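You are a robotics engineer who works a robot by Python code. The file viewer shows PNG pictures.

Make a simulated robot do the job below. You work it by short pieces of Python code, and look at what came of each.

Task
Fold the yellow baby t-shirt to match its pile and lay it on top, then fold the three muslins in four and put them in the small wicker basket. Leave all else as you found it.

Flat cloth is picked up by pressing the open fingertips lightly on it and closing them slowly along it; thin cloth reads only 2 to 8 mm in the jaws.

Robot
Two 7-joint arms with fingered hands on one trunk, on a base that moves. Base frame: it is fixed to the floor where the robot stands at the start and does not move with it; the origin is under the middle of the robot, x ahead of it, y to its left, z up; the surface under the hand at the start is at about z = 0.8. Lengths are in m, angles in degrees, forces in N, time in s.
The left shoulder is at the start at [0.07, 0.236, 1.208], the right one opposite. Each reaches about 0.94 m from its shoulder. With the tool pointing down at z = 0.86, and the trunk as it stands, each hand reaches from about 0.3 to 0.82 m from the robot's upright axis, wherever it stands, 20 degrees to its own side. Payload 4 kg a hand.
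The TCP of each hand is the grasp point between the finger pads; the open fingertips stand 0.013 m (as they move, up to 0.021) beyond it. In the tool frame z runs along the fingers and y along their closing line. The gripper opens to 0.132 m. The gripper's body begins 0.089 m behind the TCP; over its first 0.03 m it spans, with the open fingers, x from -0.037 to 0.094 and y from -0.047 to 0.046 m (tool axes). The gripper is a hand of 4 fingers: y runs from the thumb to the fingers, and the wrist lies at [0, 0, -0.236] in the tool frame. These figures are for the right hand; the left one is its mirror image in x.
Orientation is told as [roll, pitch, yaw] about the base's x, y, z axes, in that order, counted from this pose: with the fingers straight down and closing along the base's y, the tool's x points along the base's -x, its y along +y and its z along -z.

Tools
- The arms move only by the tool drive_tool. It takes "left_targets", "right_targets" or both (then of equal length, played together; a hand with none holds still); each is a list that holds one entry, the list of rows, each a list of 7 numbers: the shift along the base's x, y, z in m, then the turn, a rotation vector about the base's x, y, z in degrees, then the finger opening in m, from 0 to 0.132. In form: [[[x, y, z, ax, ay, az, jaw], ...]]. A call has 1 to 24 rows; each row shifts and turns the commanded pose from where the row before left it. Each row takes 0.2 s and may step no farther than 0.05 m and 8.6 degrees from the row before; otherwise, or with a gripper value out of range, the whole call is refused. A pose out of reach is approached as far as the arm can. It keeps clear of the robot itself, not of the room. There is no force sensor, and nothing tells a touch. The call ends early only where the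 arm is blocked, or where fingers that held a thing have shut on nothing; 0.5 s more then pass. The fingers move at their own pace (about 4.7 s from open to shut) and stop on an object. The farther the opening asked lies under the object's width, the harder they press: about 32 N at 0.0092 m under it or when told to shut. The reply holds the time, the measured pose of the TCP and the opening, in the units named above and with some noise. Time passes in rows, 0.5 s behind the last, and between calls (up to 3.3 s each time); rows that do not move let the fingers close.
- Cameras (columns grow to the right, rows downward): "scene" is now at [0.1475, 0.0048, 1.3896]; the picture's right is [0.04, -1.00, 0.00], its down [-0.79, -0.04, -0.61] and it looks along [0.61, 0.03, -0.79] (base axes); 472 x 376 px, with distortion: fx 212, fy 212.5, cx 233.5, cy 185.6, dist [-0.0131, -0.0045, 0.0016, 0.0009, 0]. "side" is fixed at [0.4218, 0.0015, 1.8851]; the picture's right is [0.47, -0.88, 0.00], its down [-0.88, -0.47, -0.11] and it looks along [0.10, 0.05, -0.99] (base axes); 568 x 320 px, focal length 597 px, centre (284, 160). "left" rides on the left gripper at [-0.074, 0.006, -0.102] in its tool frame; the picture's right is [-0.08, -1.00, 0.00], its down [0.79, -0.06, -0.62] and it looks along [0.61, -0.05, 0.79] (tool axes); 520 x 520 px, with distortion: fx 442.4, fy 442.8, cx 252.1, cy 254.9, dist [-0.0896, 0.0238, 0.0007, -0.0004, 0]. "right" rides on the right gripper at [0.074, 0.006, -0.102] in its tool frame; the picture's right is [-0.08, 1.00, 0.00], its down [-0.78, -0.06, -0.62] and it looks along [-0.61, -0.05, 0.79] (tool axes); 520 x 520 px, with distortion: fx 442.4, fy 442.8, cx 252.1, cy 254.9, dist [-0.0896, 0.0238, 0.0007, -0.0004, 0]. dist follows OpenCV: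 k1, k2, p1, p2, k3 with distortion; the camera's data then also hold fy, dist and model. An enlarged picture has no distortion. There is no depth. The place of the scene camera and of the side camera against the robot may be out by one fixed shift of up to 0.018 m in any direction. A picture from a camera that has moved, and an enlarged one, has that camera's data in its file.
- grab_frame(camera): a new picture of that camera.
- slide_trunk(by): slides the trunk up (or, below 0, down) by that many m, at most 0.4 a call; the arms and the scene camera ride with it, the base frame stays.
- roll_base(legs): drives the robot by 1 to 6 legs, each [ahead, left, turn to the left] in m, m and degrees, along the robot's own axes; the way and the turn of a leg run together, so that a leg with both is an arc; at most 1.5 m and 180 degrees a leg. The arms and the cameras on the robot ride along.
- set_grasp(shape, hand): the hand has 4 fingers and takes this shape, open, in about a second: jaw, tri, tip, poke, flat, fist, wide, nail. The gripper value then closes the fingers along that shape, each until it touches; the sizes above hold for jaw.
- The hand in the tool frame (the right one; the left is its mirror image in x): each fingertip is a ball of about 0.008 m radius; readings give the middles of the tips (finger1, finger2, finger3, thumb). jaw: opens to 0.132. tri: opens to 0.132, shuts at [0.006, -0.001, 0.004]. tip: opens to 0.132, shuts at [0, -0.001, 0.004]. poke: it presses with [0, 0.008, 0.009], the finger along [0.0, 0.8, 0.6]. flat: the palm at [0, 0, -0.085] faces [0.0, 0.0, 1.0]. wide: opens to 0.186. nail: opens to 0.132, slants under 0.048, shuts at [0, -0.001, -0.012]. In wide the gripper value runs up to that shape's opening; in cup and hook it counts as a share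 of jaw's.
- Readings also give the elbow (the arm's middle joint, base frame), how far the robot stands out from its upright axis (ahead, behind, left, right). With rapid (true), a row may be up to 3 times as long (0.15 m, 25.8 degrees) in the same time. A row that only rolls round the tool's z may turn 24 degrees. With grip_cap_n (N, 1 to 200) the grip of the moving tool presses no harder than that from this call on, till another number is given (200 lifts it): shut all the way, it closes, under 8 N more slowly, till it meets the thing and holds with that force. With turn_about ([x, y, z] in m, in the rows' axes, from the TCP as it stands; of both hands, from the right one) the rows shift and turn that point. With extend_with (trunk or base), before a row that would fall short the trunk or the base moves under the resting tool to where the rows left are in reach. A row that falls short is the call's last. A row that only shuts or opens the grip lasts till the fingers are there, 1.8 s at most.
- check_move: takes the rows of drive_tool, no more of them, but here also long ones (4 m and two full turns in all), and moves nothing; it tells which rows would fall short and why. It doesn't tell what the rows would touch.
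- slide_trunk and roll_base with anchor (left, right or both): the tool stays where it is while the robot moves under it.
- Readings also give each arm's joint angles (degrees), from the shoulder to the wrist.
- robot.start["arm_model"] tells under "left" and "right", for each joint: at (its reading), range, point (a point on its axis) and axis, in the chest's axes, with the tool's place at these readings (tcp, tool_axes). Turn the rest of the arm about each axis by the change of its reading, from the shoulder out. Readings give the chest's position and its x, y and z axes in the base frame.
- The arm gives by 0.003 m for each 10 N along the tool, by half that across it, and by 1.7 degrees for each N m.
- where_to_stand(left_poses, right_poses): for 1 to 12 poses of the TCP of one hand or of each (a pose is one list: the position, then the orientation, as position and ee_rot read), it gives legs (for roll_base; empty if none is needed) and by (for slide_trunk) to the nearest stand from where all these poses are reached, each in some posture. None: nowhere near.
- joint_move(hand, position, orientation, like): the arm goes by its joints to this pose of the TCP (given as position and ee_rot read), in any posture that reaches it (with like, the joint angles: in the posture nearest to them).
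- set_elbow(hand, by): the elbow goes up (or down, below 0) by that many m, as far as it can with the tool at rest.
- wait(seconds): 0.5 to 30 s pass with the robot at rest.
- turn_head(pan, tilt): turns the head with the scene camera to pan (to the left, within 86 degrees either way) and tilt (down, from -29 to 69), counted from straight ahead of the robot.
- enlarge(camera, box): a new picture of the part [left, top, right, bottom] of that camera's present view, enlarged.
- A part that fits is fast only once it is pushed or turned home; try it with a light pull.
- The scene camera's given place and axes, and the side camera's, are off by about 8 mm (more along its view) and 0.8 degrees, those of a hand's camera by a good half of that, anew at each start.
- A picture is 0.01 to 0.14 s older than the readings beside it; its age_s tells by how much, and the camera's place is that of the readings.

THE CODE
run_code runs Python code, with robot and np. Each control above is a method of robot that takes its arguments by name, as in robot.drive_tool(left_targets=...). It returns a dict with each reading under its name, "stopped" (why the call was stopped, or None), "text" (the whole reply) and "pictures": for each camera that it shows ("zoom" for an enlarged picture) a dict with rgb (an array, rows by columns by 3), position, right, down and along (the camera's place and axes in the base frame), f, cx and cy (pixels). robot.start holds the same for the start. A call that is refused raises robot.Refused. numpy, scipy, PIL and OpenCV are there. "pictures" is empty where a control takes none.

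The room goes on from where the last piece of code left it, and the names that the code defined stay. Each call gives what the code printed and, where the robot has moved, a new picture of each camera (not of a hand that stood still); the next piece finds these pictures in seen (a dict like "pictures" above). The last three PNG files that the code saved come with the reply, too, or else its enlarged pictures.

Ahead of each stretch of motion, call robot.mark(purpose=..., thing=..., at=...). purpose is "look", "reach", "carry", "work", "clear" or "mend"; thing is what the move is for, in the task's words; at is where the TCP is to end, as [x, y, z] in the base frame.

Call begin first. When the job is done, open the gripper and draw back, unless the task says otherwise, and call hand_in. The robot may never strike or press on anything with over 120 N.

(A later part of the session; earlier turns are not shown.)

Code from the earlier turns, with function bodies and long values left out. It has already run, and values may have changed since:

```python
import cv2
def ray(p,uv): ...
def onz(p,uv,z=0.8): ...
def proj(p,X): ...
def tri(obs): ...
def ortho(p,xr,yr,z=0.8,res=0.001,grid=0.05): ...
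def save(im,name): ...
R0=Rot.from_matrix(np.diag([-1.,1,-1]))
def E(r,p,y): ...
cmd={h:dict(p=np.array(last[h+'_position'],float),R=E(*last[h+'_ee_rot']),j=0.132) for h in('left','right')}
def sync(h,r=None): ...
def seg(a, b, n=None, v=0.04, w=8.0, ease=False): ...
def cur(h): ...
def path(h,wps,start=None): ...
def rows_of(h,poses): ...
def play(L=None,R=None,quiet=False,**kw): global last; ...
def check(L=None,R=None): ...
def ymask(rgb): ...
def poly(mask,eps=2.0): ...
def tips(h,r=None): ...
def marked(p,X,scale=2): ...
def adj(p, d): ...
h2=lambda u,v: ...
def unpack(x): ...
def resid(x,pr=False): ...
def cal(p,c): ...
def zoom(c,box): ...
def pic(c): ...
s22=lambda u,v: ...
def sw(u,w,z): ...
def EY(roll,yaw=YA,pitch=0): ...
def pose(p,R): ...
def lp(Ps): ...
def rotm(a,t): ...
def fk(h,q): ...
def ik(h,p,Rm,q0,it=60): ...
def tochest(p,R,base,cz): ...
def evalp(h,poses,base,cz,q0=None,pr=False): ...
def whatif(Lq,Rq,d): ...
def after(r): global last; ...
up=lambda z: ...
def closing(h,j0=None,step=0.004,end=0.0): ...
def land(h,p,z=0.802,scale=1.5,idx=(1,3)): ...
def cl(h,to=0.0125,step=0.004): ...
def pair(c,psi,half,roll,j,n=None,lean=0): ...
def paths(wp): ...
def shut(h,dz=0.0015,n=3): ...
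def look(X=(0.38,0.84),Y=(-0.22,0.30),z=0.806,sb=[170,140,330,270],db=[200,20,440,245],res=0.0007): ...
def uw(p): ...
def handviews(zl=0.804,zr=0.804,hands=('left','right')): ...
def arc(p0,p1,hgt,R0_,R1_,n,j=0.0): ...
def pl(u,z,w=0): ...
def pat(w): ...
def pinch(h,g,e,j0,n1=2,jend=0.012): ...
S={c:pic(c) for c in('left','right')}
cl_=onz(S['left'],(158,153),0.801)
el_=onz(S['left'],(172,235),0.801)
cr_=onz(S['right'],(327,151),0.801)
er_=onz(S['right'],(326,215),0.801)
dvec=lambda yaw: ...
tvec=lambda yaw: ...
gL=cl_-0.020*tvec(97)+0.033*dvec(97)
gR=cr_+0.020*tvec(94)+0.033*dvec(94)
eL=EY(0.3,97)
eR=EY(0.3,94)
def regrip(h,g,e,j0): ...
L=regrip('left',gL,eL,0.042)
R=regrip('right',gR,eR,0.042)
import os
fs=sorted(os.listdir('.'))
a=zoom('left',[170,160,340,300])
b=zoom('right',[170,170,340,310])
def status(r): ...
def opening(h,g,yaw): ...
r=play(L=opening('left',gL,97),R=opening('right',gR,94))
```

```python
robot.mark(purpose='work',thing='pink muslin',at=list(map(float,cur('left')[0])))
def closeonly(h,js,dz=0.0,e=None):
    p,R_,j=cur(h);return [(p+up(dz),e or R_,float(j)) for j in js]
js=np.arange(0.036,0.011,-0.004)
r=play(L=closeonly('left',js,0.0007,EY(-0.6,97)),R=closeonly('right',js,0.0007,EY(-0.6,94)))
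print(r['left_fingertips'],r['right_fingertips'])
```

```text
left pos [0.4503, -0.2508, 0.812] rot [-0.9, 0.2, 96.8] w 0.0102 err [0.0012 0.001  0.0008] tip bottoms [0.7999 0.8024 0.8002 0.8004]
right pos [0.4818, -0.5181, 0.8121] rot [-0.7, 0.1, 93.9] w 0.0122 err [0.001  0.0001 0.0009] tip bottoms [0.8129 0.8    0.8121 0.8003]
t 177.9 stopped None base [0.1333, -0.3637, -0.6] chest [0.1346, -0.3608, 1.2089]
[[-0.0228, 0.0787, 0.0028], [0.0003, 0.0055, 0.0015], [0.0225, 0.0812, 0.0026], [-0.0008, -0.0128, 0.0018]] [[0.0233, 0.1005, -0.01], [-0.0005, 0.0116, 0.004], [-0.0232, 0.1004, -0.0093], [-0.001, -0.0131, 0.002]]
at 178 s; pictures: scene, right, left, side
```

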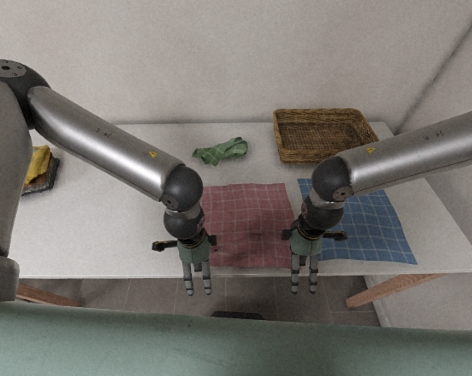

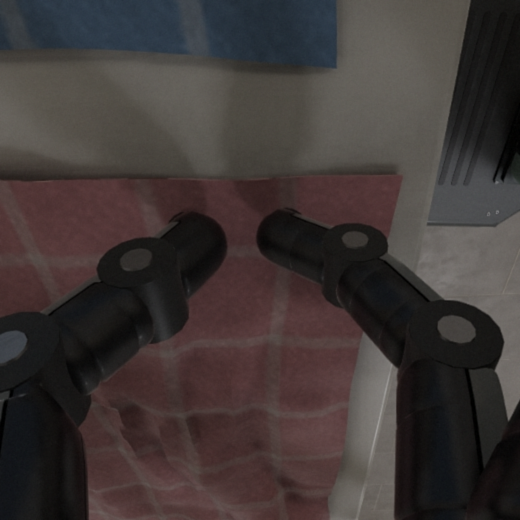

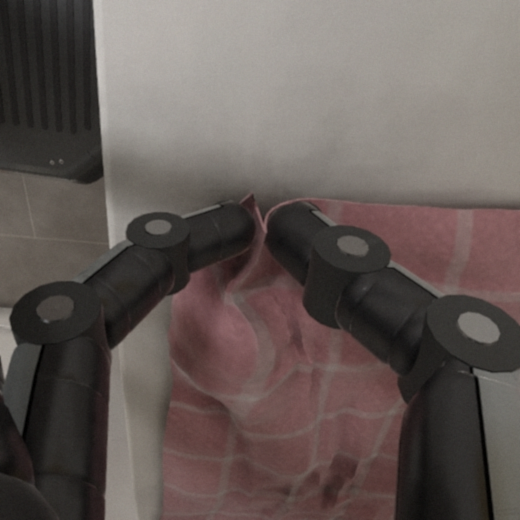

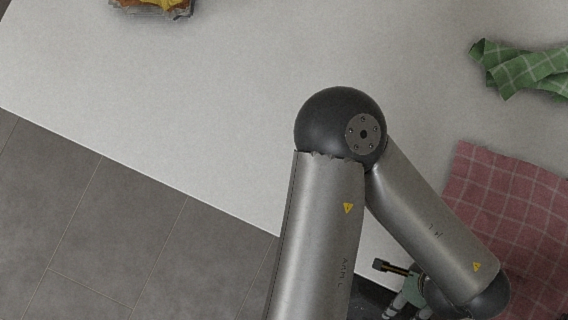

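```python
robot.mark(purpose='mend',thing='pink muslin',at=list(map(float,cur('right')[0])))
g=np.array([0.480,-0.5175,0.8112])
R=[(g,EY(1.2,94),float(j)) for j in np.linspace(0.016,0.042,6)]
g2=g.copy();g2[2]=0.8103
R+=[(g2,EY(-1.8,94),0.042),(g2,EY(-1.8,94),0.042)]
r=play(R=R);print(r['right_fingertips']);p1=pic('right')
r=play(R=[(g2,EY(-1.8,94),float(j)) for j in np.arange(0.038,0.011,-0.004)]);print(r['right_fingertips'])
save(p1['rgb'],'a.png')
```

```text
left pos [0.45, -0.2509, 0.8125] rot [-0.9, 0.2, 96.8] w 0.0099 err [0.0009 0.0009 0.0013] tip bottoms [0.8103 0.8007 0.8127 0.8009]
right pos [0.4796, -0.5171, 0.8125] rot [-1.5, 0.0, 94.0] w 0.0439 err [-0.0004  0.0004  0.0022] tip bottoms [0.8141 0.7993 0.8143 0.799 ]
t 180.5 stopped None base [0.1333, -0.3637, -0.6] chest [0.1341, -0.3605, 1.2089]
[[0.0228, 0.1021, -0.0123], [-0.0006, 0.0285, 0.0045], [-0.0229, 0.1019, -0.0125], [-0.0006, -0.0315, 0.0043]]
left pos [0.45, -0.2509, 0.8125] rot [-0.9, 0.2, 96.8] w 0.0099 err [0.0009 0.0009 0.0013] tip bottoms [0.8103 0.8007 0.8127 0.8009]
right pos [0.4809, -0.5169, 0.8112] rot [-2.0, 0.0, 94.0] w 0.0105 err [0.0009 0.0006 0.0009] tip bottoms [0.7991 0.7993 0.7995 0.7994]
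t 183.6 stopped None base [0.1333, -0.3637, -0.6] chest [0.1345, -0.3605, 1.2089]
[[0.0229, 0.0836, 0.0012], [-0.0003, 0.0078, 0.0036], [-0.0226, 0.0842, 0.0008], [0.0004, -0.0119, 0.0022]]
at 184 s; pictures: scene, side, a.png
```

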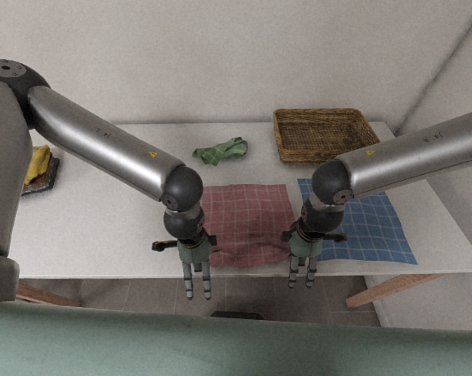

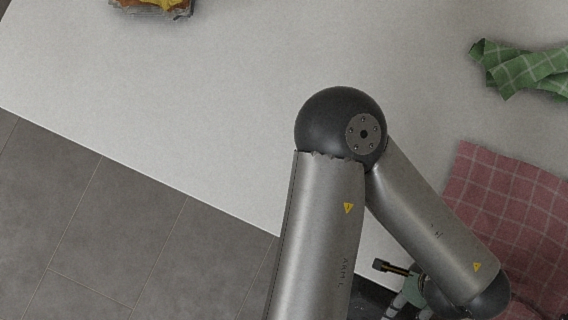

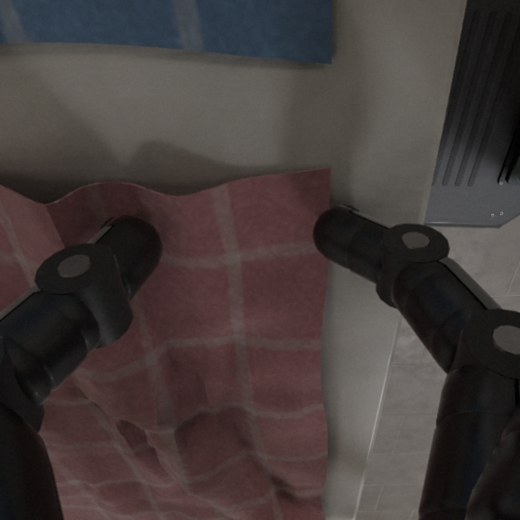

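```python
def both():
    S={c:pic(c) for c in('left','right')};save(np.hstack([S['left']['rgb'],S['right']['rgb']]),'c.png');return S
S=both()
```

```text
at 184 s; pictures: c.png
```

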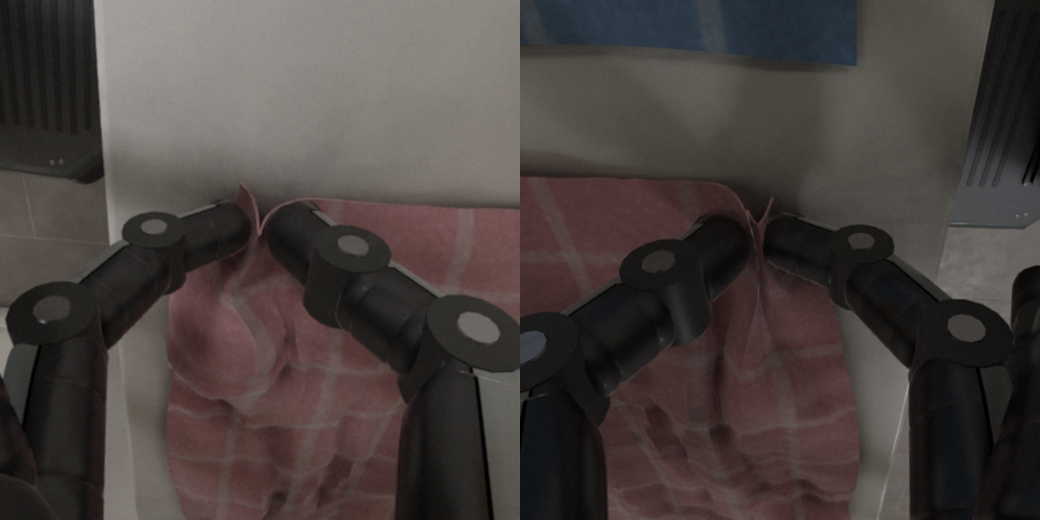

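```python
robot.mark(purpose='work',thing='pink muslin',at=[0.68,-0.23,0.825])
wp=[pair((0.468,-0.384,0.845),6.5,0.134,0,0,1),pair((0.485,-0.383,0.915),6,0.134,2,0,3),pair((0.56,-0.376,0.94),6,0.134,5,0,3)]
L,R=paths(wp)
r=play(L=shut('left',0.002,2)+L,R=shut('right',0.002,2)+R)
```

```text
left pos [0.5465, -0.242, 0.9394] rot [4.9, 0.1, 96.1] w 0.0058 err [ 0.0005  0.0007 -0.0006] tip bottoms [0.9361 0.9288 0.9349 0.9267]
right pos [0.5746, -0.5094, 0.9397] rot [4.9, 0.0, 96.0] w 0.0088 err [ 0.0006 -0.0001 -0.0003] tip bottoms [0.9341 0.9292 0.9348 0.9274]
t 186.1 stopped None base [0.1333, -0.3637, -0.6] chest [0.1353, -0.3609, 1.209]
at 186 s; pictures: scene, right, left, side
```

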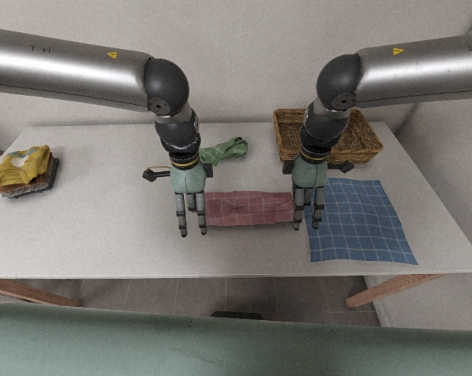

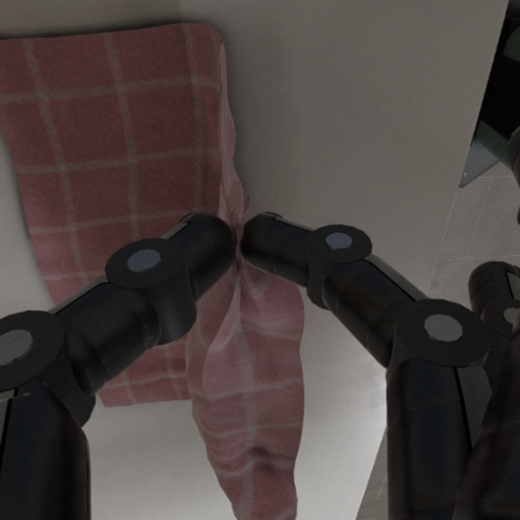

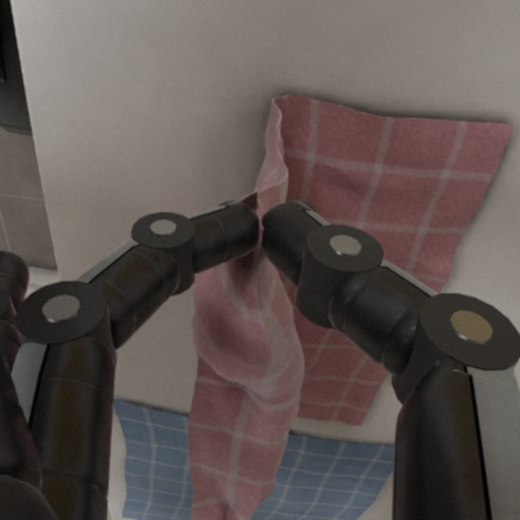

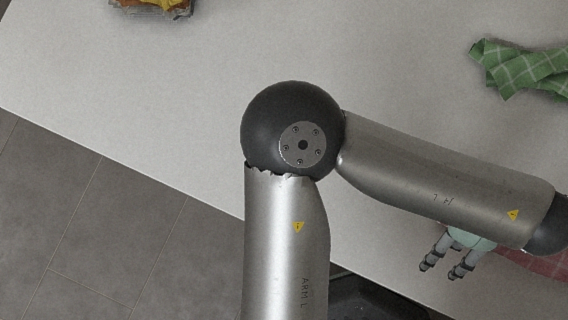

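```python
S=both()
FL=onz(S['left'],(513,124),0.801);FR=onz(S['left'],(361,425),0.801);FL2=onz(S['right'],(104,407),0.801)
print(FL,FL2,FR,np.linalg.norm(FL-FR),onz(S['right'],(0,38),0.801))
psi=np.degrees(np.arctan2(-(FL-FR)[0],(FL-FR)[1]));print(psi)
u=np.array([np.cos(np.radians(psi)),np.sin(np.radians(psi)),0]);w=np.array([-u[1],u[0],0])
c=(FL+FR)/2-0.030*u+0.004*w;c[2]=0
wp=[pair(c-0.06*u+up(0.905),psi,0.134,8,0,3),pair(c-0.018*u+up(0.86),psi,0.134,12,0,3),pair(c+up(0.826),psi,0.134,15,0,3)]
L,R=paths(wp)
r=check(L=L,R=R)
if 'every row' in r['text']:
    r=play(L=L,R=R)
    a=zoom('scene',[170,150,340,260]);save(cv2.resize(a['rgb'],None,fx=2,fy=2,interpolation=cv2.INTER_CUBIC),'a.png');S=both()
```

```text
[ 0.6769 -0.2289  0.801 ] [ 0.6858 -0.2294  0.801 ] [ 0.6951 -0.5286  0.801 ] 0.3002505652201485 [ 0.6833 -0.5381  0.801 ]
3.4620190076508273
every row is in reach
left fingertips at the last pose, as now bent (base frame): [[0.567, -0.224, 0.845], [0.643, -0.242, 0.824], [0.574, -0.27, 0.843], [0.658, -0.242, 0.821]]
right fingertips at the last pose, as now bent (base frame): [[0.59, -0.538, 0.842], [0.657, -0.511, 0.825], [0.587, -0.492, 0.842], [0.675, -0.51, 0.821]]
left pos [0.6485, -0.2424, 0.825] rot [14.7, 0.2, 93.4] w 0.0058 err [ 0.0008  0.0004 -0.001 ] tip bottoms [0.8355 0.8153 0.8338 0.8104]
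right pos [0.6646, -0.5101, 0.8262] rot [15.1, -0.2, 93.4] w 0.0088 err [0.0007 0.0003 0.0002] tip bottoms [0.8343 0.817  0.8353 0.8119]
t 189.1 stopped None base [0.1333, -0.3637, -0.6] chest [0.136, -0.3605, 1.208]
at 189 s; pictures: scene, right, left, side, a.png, c.png
```

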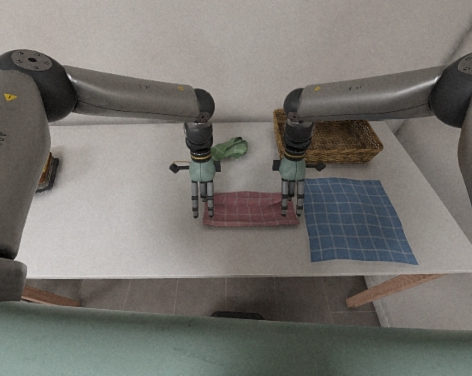

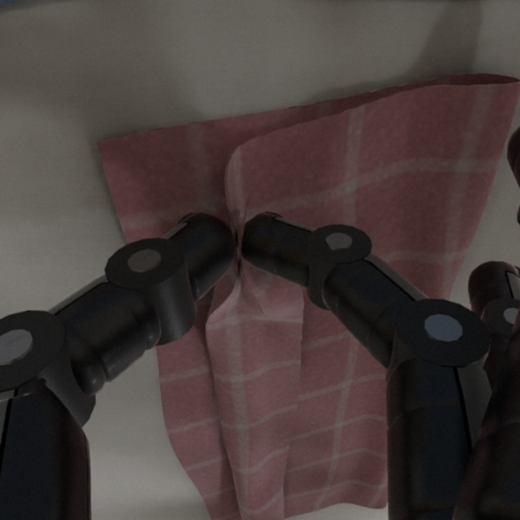

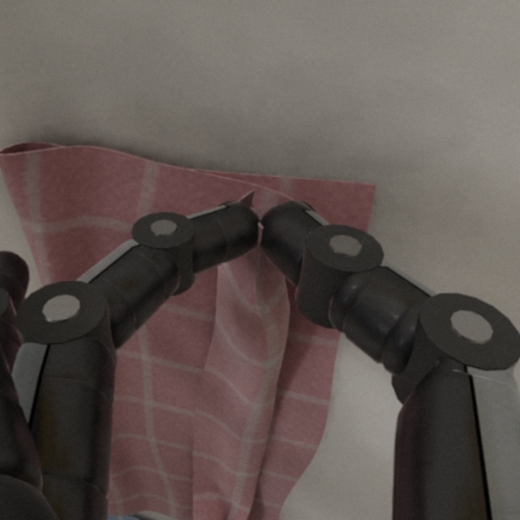

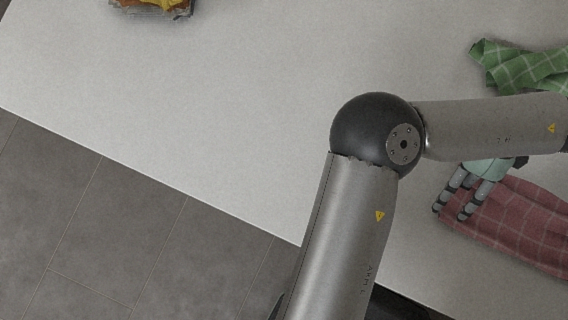

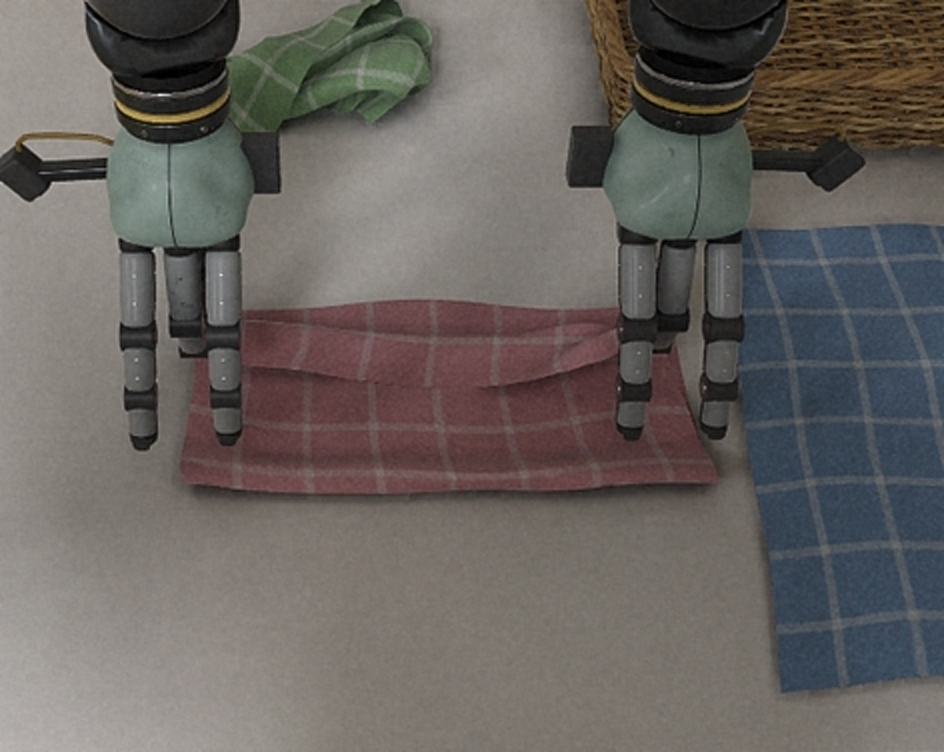

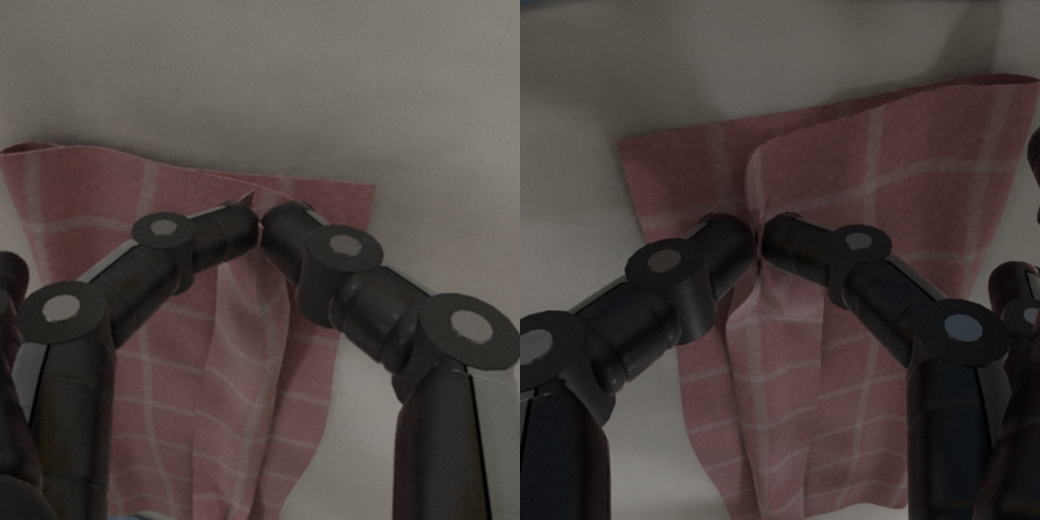

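```python
wp=[pair(c-0.003*u+up(0.824),psi,0.132,13,0,1),pair(c+0.004*u+up(0.821),psi,0.132,2,0.026,4),pair(c+0.050*u+up(0.8185),psi,0.132,-1,0.026,4)]
L,R=paths(wp)
r=play(L=L,R=R)
def view(sb=[170,150,340,260]):
    a=zoom('scene',sb);save(cv2.resize(a['rgb'],None,fx=2,fy=2,interpolation=cv2.INTER_CUBIC),'a.png');return a
a=view()
```

```text
left pos [0.6984, -0.2409, 0.8177] rot [-1.0, -0.1, 93.5] w 0.0265 err [ 0.0006  0.0009 -0.0008] tip bottoms [0.8202 0.804  0.8193 0.8035]
right pos [0.7146, -0.5056, 0.818] rot [-0.9, -0.1, 93.6] w 0.0255 err [ 0.0009 -0.0003 -0.0005] tip bottoms [0.8206 0.8028 0.8213 0.8049]
t 191.3 stopped None base [0.1333, -0.3637, -0.6] chest [0.1366, -0.3607, 1.2083]
at 191 s; pictures: scene, right, left, side, a.png
```

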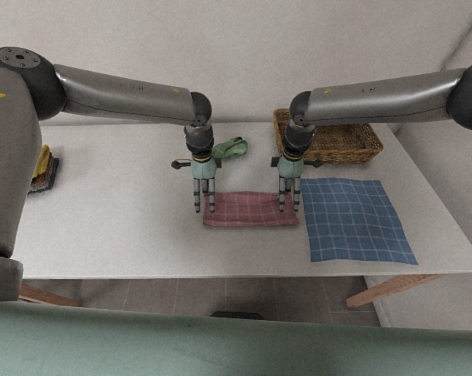

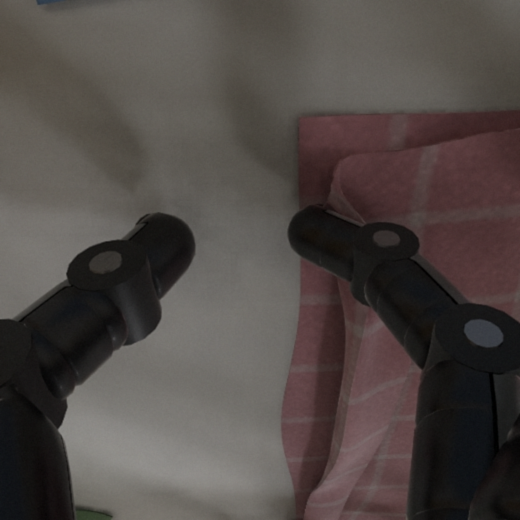

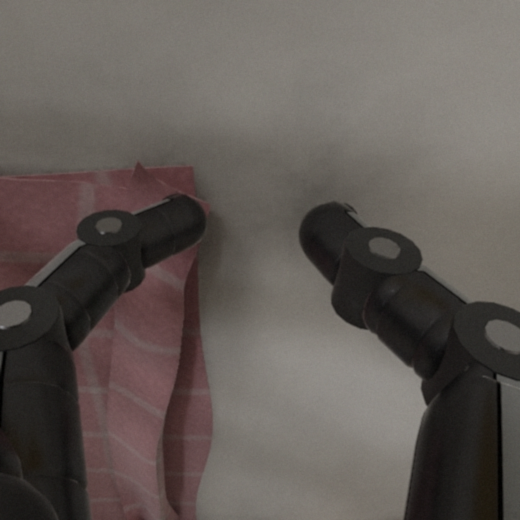

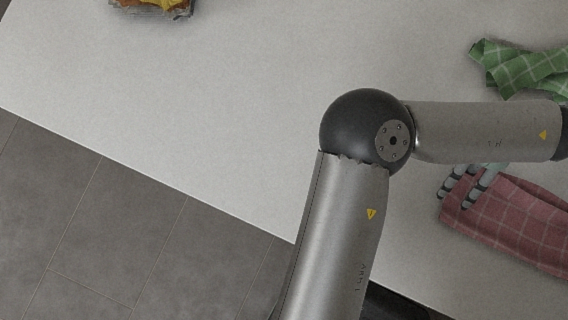

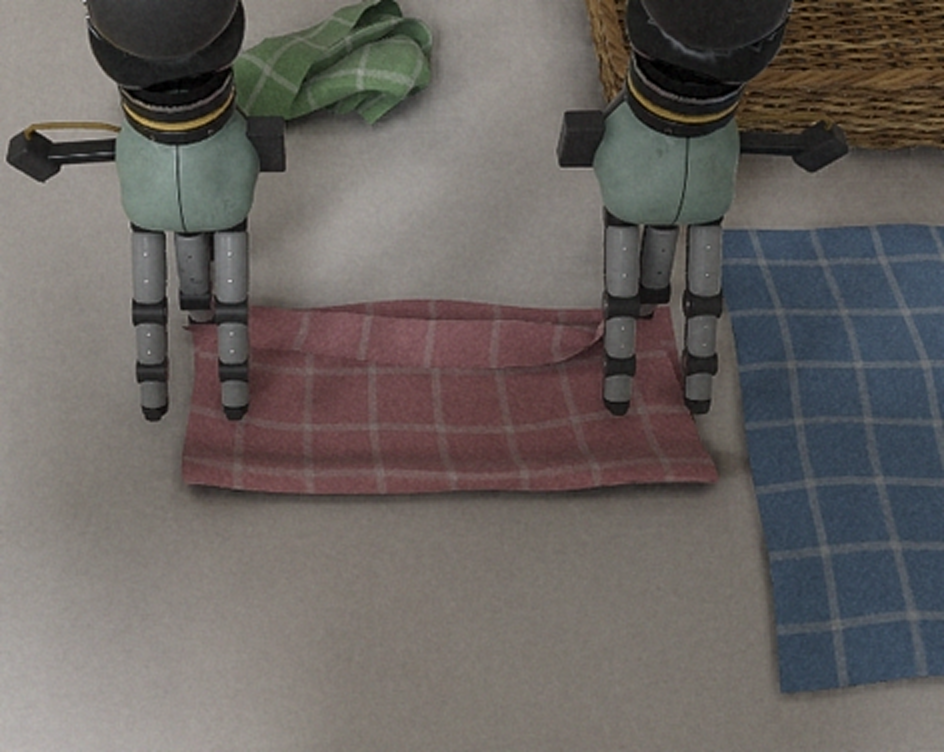

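```python
a=zoom('scene',[198,178,304,238]);b=zoom('left',[60,150,260,520]);c_=zoom('right',[260,100,460,520])
save(cv2.resize(a['rgb'],None,fx=2.4,fy=2.4,interpolation=cv2.INTER_CUBIC),'a.png');save(np.hstack([b['rgb'],c_['rgb']]),'b.png')
s_=zoom('side',[430,160,568,290]);save(np.hstack([ortho(s_,(0.5,0.75),(-0.56,-0.2),z=0.808,res=0.0006),ortho(a,(0.5,0.75),(-0.56,-0.2),z=0.808,res=0.0006)]),'c.png')
```

```text
at 191 s; pictures: a.png, b.png, c.png
```

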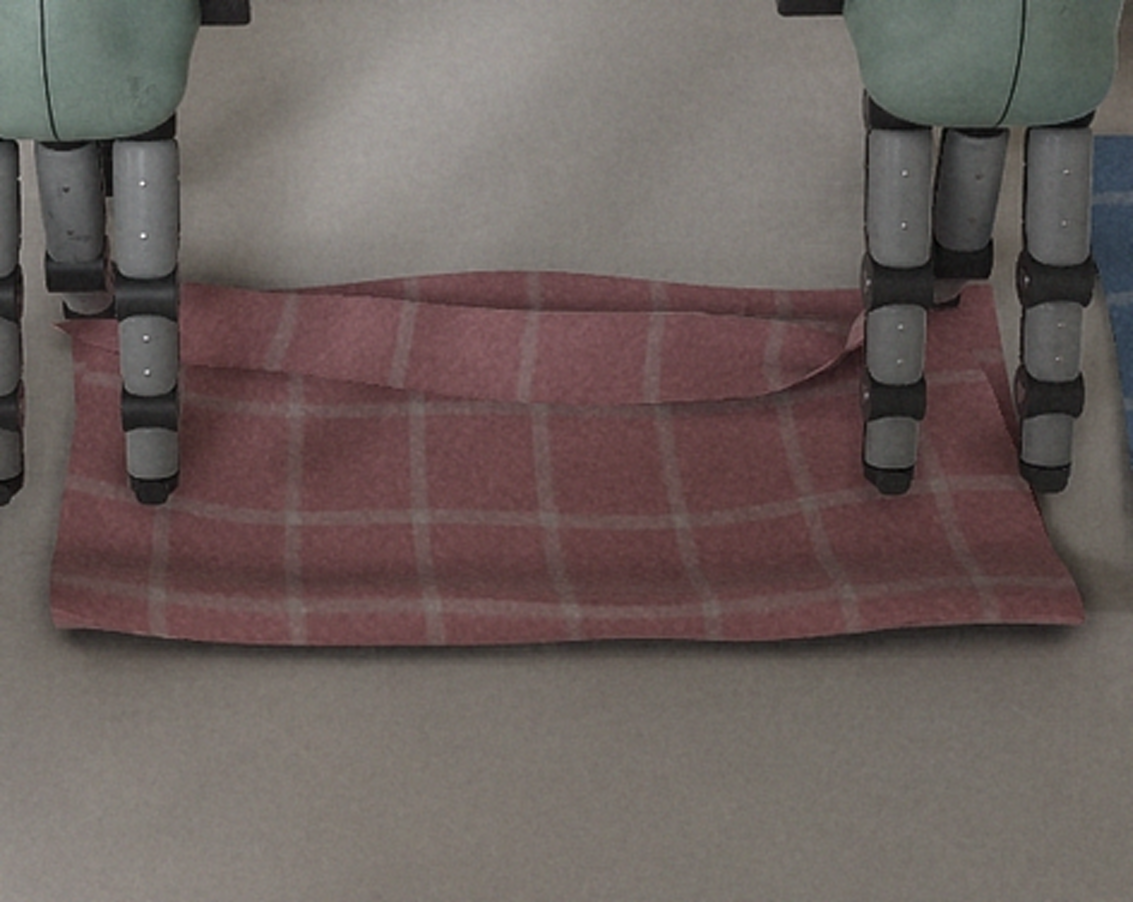

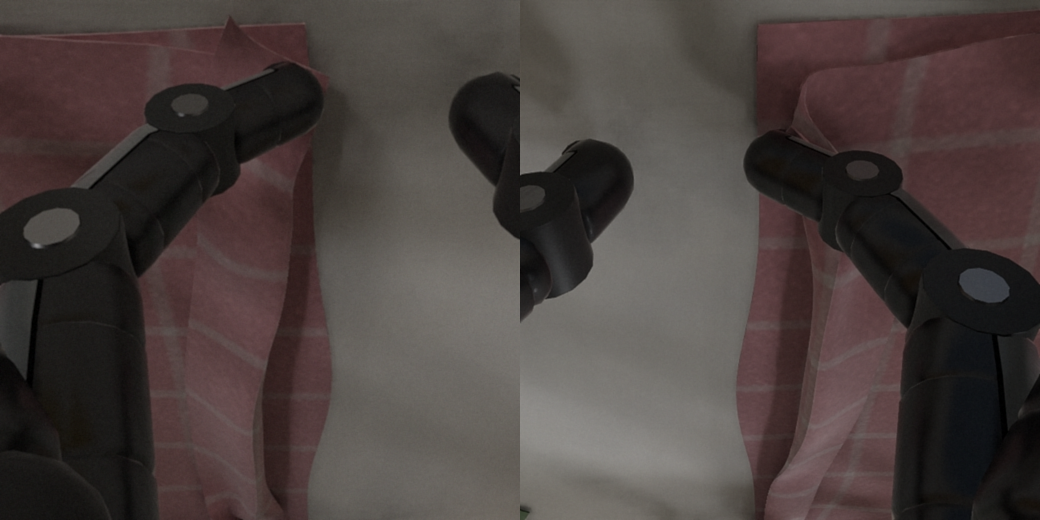

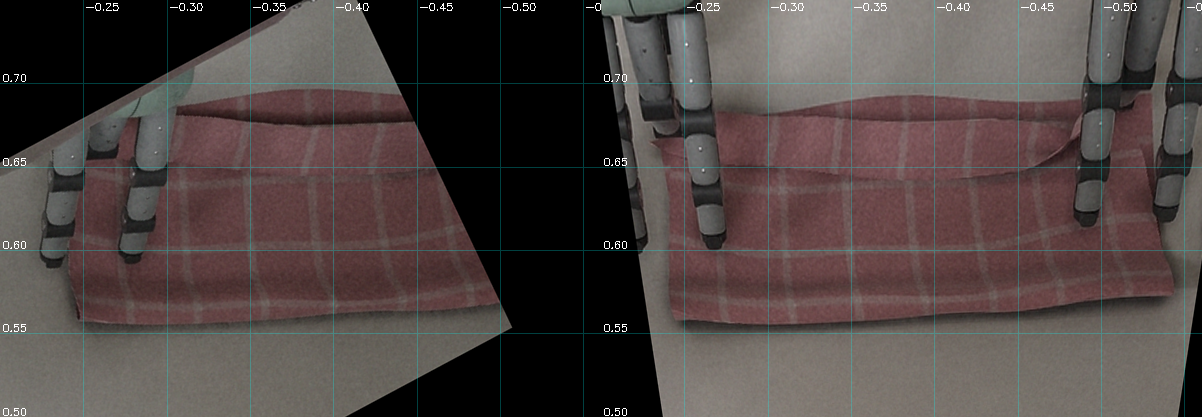

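```python
robot.mark(purpose='mend',thing='pink muslin',at=[0.667,-0.255,0.815])
L=path('left',[([0.690,-0.246,0.845],EY(0,94),0.03,2),([0.668,-0.256,0.848],EY(0,94),0.03,2)])
R=path('right',[([0.706,-0.503,0.845],EY(0,94),0.03,2),([0.672,-0.497,0.848],EY(0,94),0.03,2)])
r=play(L=L,R=R);S=handviews(0.806,0.806)
```

```text
left pos [0.6691, -0.2551, 0.8474] rot [-0.2, -0.1, 94.0] w 0.0299 err [ 0.0011  0.0009 -0.0006] tip bottoms [0.8514 0.8344 0.8504 0.8334]
right pos [0.6734, -0.4965, 0.8478] rot [-0.2, -0.2, 94.0] w 0.0289 err [ 0.0014  0.0005 -0.0002] tip bottoms [0.8517 0.8331 0.8524 0.8338]
t 192.6 stopped None base [0.1333, -0.3637, -0.6] chest [0.1358, -0.3608, 1.2076]
at 193 s; pictures: scene, right, left, side, c.png
```

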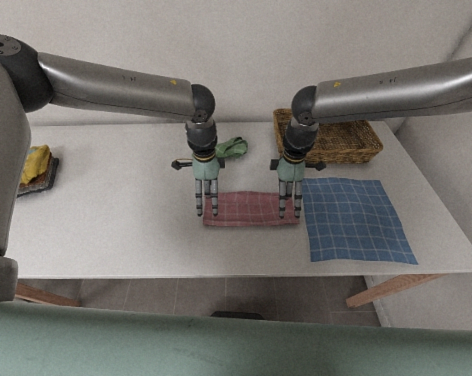

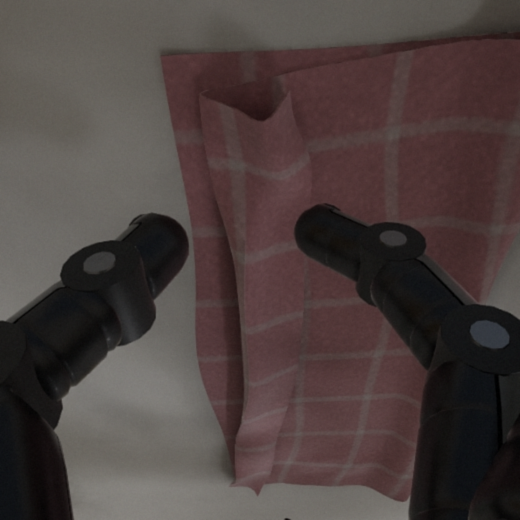

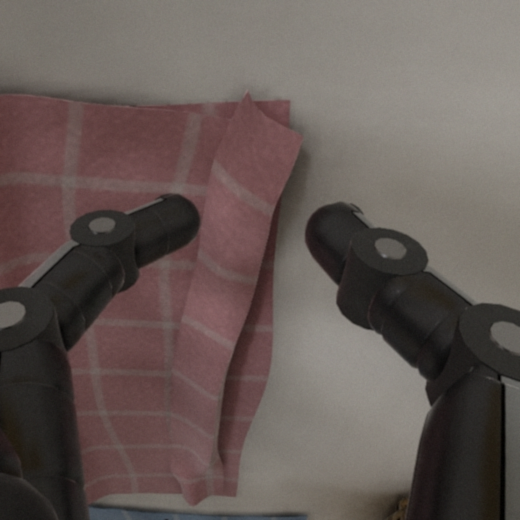

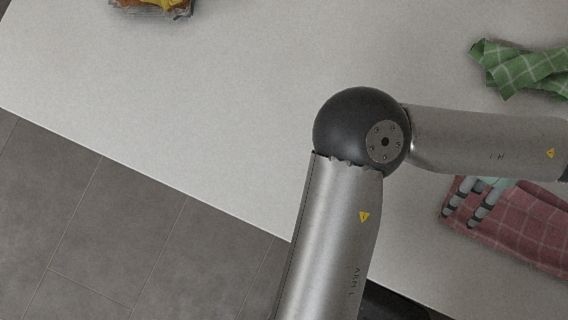

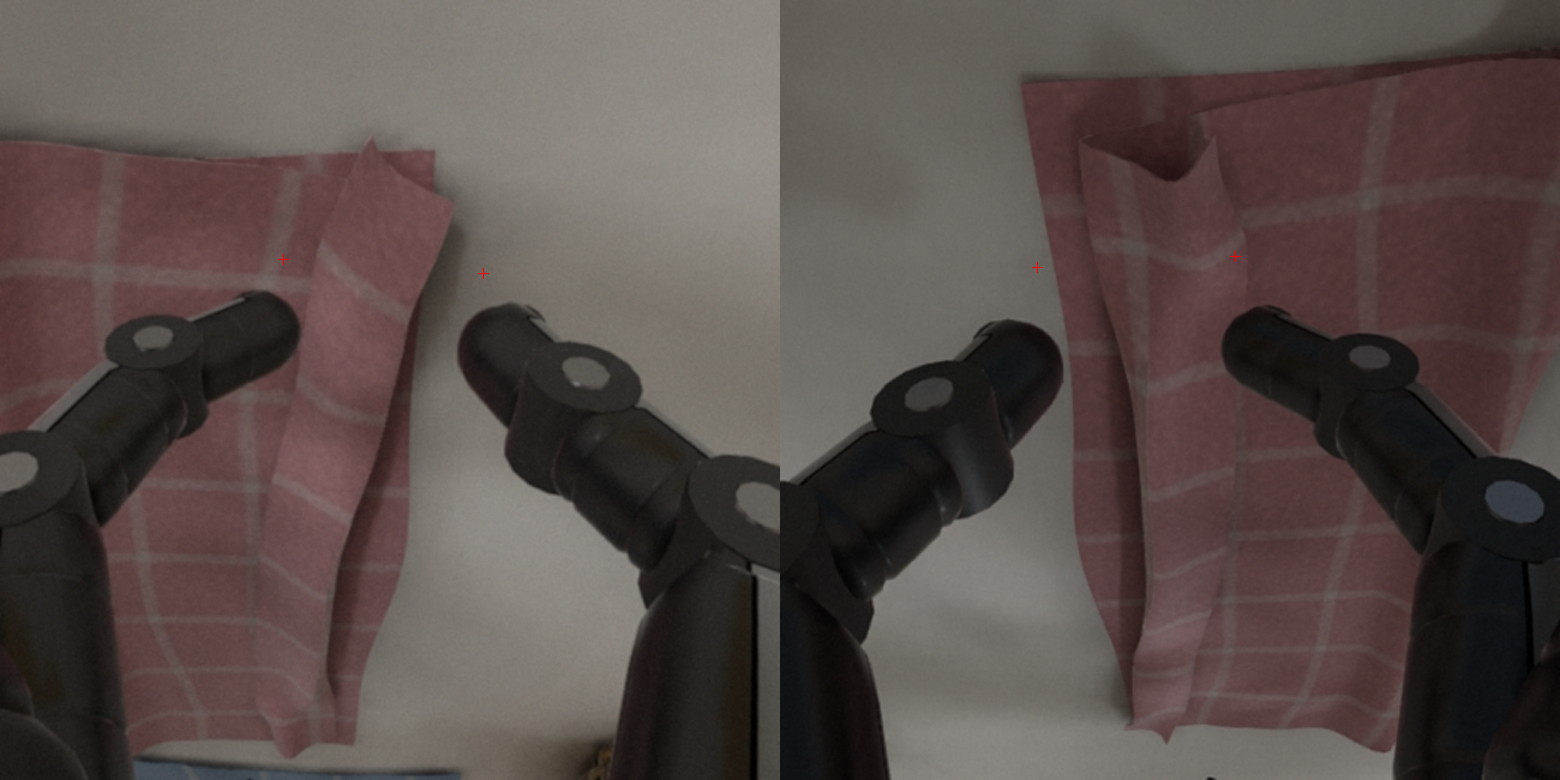

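```python
print('L apex',tri([(S['left'],(303,137)),(S['right'],(230,485))]))
print('L corner',tri([(S['left'],(247,92)),(S['right'],(258,496))]))
print('R loop top',tri([(S['left'],(193,505)),(S['right'],(262,121))]))
print('R corner',tri([(S['left'],(171,471)),(S['right'],(290,90))]))
print('R apex',tri([(S['left'],(214,495)),(S['right'],(200,93))]))
print('lower FR',tri([(S['left'],(237,496)),(S['right'],(161,54))]),onz(S['left'],(290,99),0.801))
print('stripe L apex',onz(S['left'],(272,213),0.815),'edge',onz(S['left'],(214,163),0.812))
```

```text
L apex (array([ 0.6861, -0.2397,  0.8016]), [0.0010345239444214337, 0.0010345239444214105])
L corner (array([ 0.665 , -0.2262,  0.8043]), [0.0013816805938008541, 0.0013816805938007297])
R loop top (array([ 0.6656, -0.5185,  0.812 ]), [0.0001844248337143508, 0.00018442483371452147])
R corner (array([ 0.6507, -0.5203,  0.7869]), [0.004370185681171428, 0.004370185681171363])
R apex (array([ 0.6833, -0.5245,  0.8016]), [0.0027718824775808766, 0.0027718824775809655])
lower FR (array([ 0.699 , -0.5357,  0.796 ]), [0.00034605778062839497, 0.0003460577806285675]) [ 0.6781 -0.2274  0.801 ]
stripe L apex [ 0.6778 -0.2635  0.815 ] edge [ 0.6558 -0.2488  0.812 ]
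at 193 s; pictures: none, as the robot has not moved
```

```python
gL=np.array([0.6695,-0.248,0.8152]);gR=np.array([0.667,-0.508,0.8145]);eL=EY(-0.8,84);eR=EY(-1.5,94)
r=play(L=pinch('left',gL,eL,0.03),R=pinch('right',gR,eR,0.03))
print(r['left_fingertips'],r['right_fingertips']);S=both()
```

```text
left pos [0.6704, -0.2469, 0.8147] rot [-1.0, -0.1, 84.0] w 0.0068 err [ 0.0009  0.0011 -0.0005] tip bottoms [0.809  0.8031 0.8069 0.8014]
right pos [0.6682, -0.5081, 0.8138] rot [-1.5, 0.0, 94.1] w 0.0085 err [ 0.0012 -0.0001 -0.0007] tip bottoms [0.8064 0.8031 0.8041 0.8014]
t 195.9 stopped None base [0.1333, -0.3637, -0.6] chest [0.136, -0.3606, 1.2092]
[[-0.0235, 0.0927, -0.0039], [-0.0002, 0.0074, 0.0035], [0.0231, 0.0893, -0.0018], [0.0005, -0.0122, 0.0035]] [[0.0233, 0.0921, -0.003], [-0.0004, 0.0051, 0.0026], [-0.0231, 0.0876, -0.0006], [0.001, -0.013, 0.0027]]
at 196 s; pictures: scene, right, left, side, c.png
```

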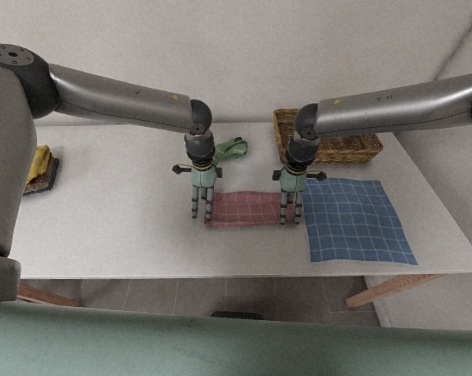

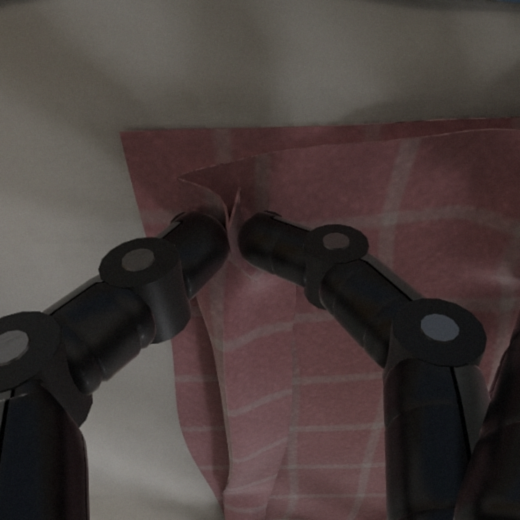

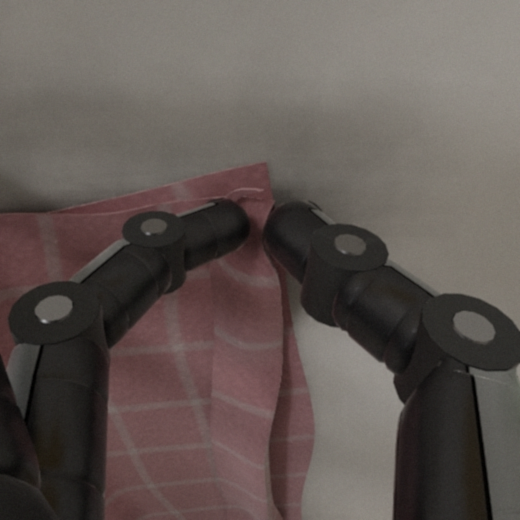

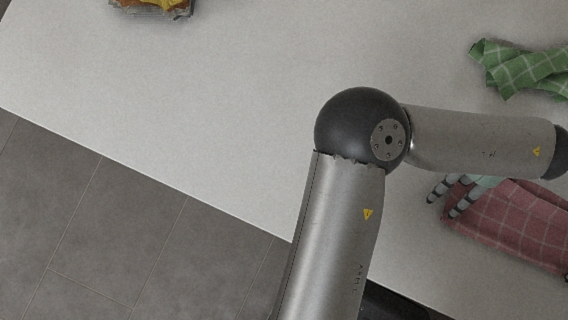

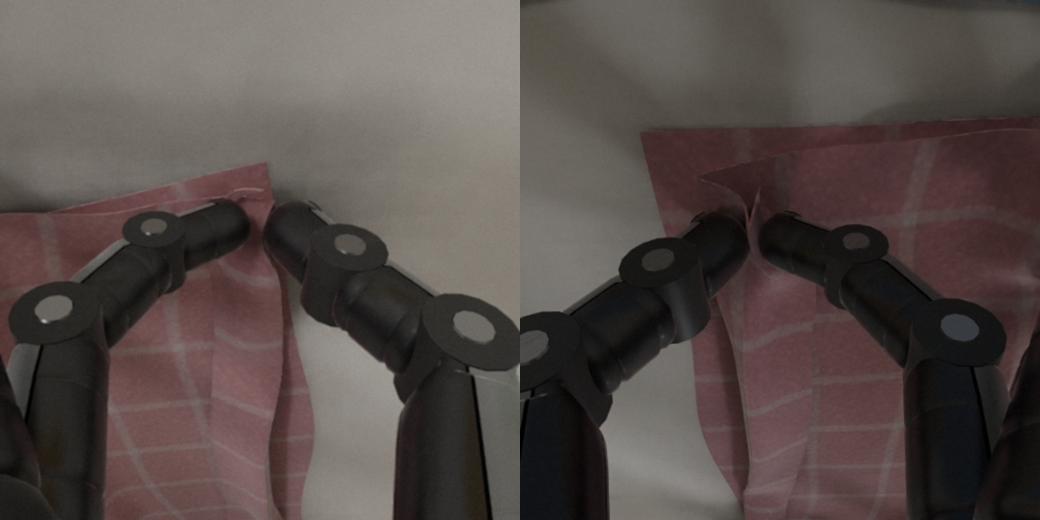

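```python
ya_=88;e=EY(-2.2,ya_);f=np.array([0.641,-0.251,0.0]);d=dvec(ya_)
def at_f(j,z): return f+d*(j/2+0.008)+up(z)
p,R_,j=cur('left')
L=path('left',[(p+up(0.010),R_,0.02,1),(at_f(0.036,0.825),e,0.036,4),(at_f(0.036,0.8125),e,0.036,2)])
L+=[(at_f(j,0.812),e,float(j)) for j in np.arange(0.032,0.011,-0.004)]
r=play(L=L);print(r['left_fingertips']);S=both()
```

```text
left pos [0.6561, -0.2513, 0.8118] rot [-2.1, -0.3, 87.7] w 0.0146 err [ 0.0011  0.0002 -0.0002] tip bottoms [0.8076 0.8004 0.8094 0.7996]
right pos [0.6681, -0.5082, 0.8138] rot [-1.6, 0.0, 94.1] w 0.0122 err [ 0.0011 -0.0002 -0.0007] tip bottoms [0.8123 0.7997 0.8105 0.7998]
t 199.3 stopped None base [0.1333, -0.3637, -0.6] chest [0.1355, -0.3608, 1.2092]
[[-0.023, 0.0968, -0.0072], [-0.0001, 0.011, 0.003], [0.0232, 0.0991, -0.0094], [0.0001, -0.0143, 0.0027]]
at 200 s; pictures: scene, right, left, side, c.png
```

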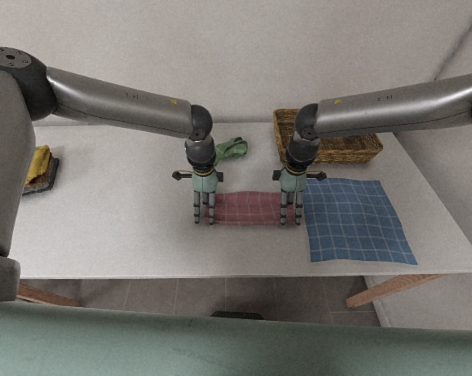

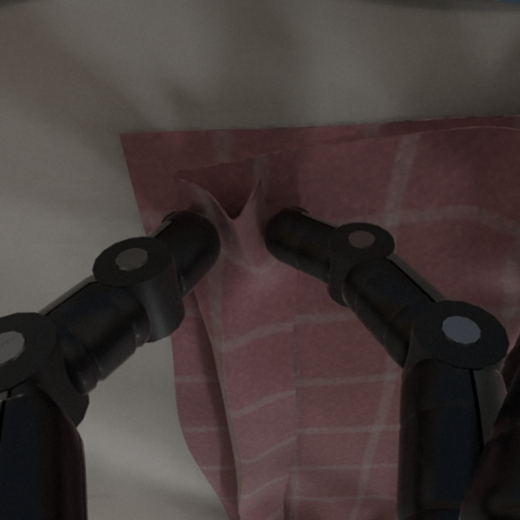

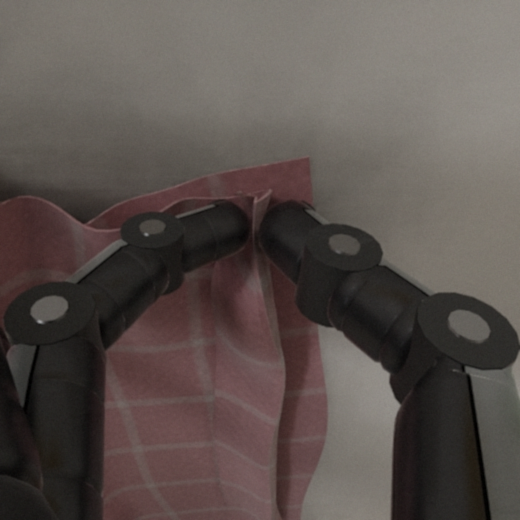

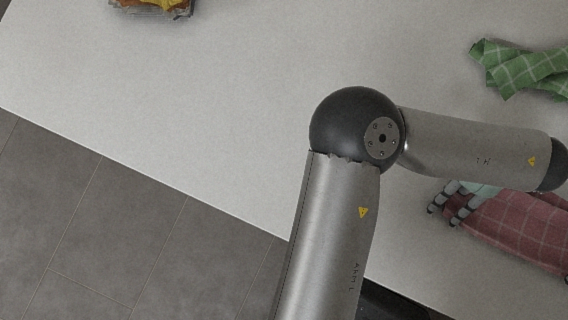

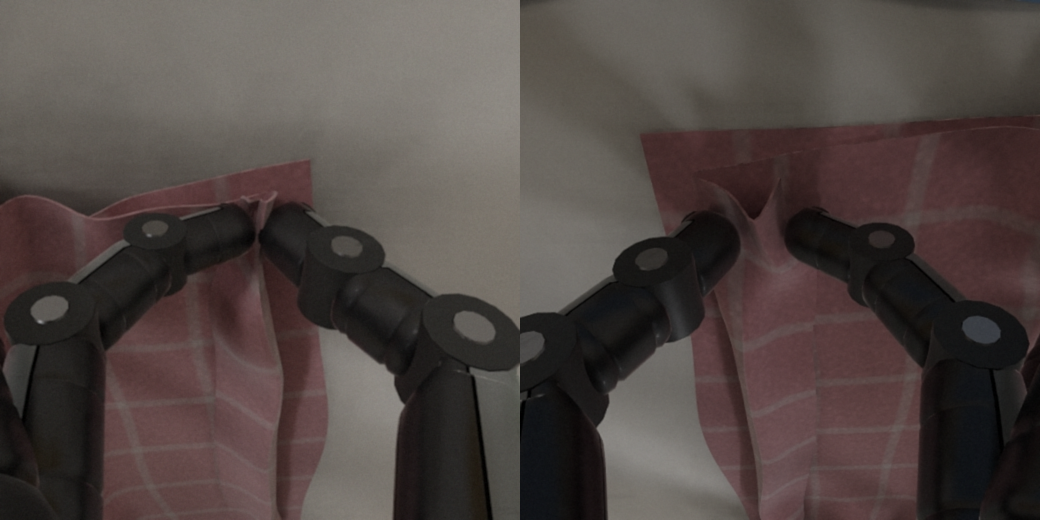

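```python
wp=[pair((0.645,-0.379,0.865),3,0.129,0,0,3)]
L,R=paths(wp)
r=play(L=shut('left',0.0,2)+L,R=shut('right',0.0,2)+R);S=both()
```

```text
left pos [0.6387, -0.2496, 0.865] rot [0.0, -0.1, 92.9] w 0.0061 err [0.0005 0.0006 0.    ] tip bottoms [0.8549 0.8534 0.8529 0.8522]
right pos [0.653, -0.5075, 0.8652] rot [0.0, -0.2, 93.1] w 0.0 err [0.0012 0.0003 0.0002] tip bottoms [0.856  0.8519 0.857  0.8504]
t 202.8 stopped None base [0.1333, -0.3637, -0.6] chest [0.1356, -0.3608, 1.2082]
at 203 s; pictures: scene, right, left, side, c.png
```

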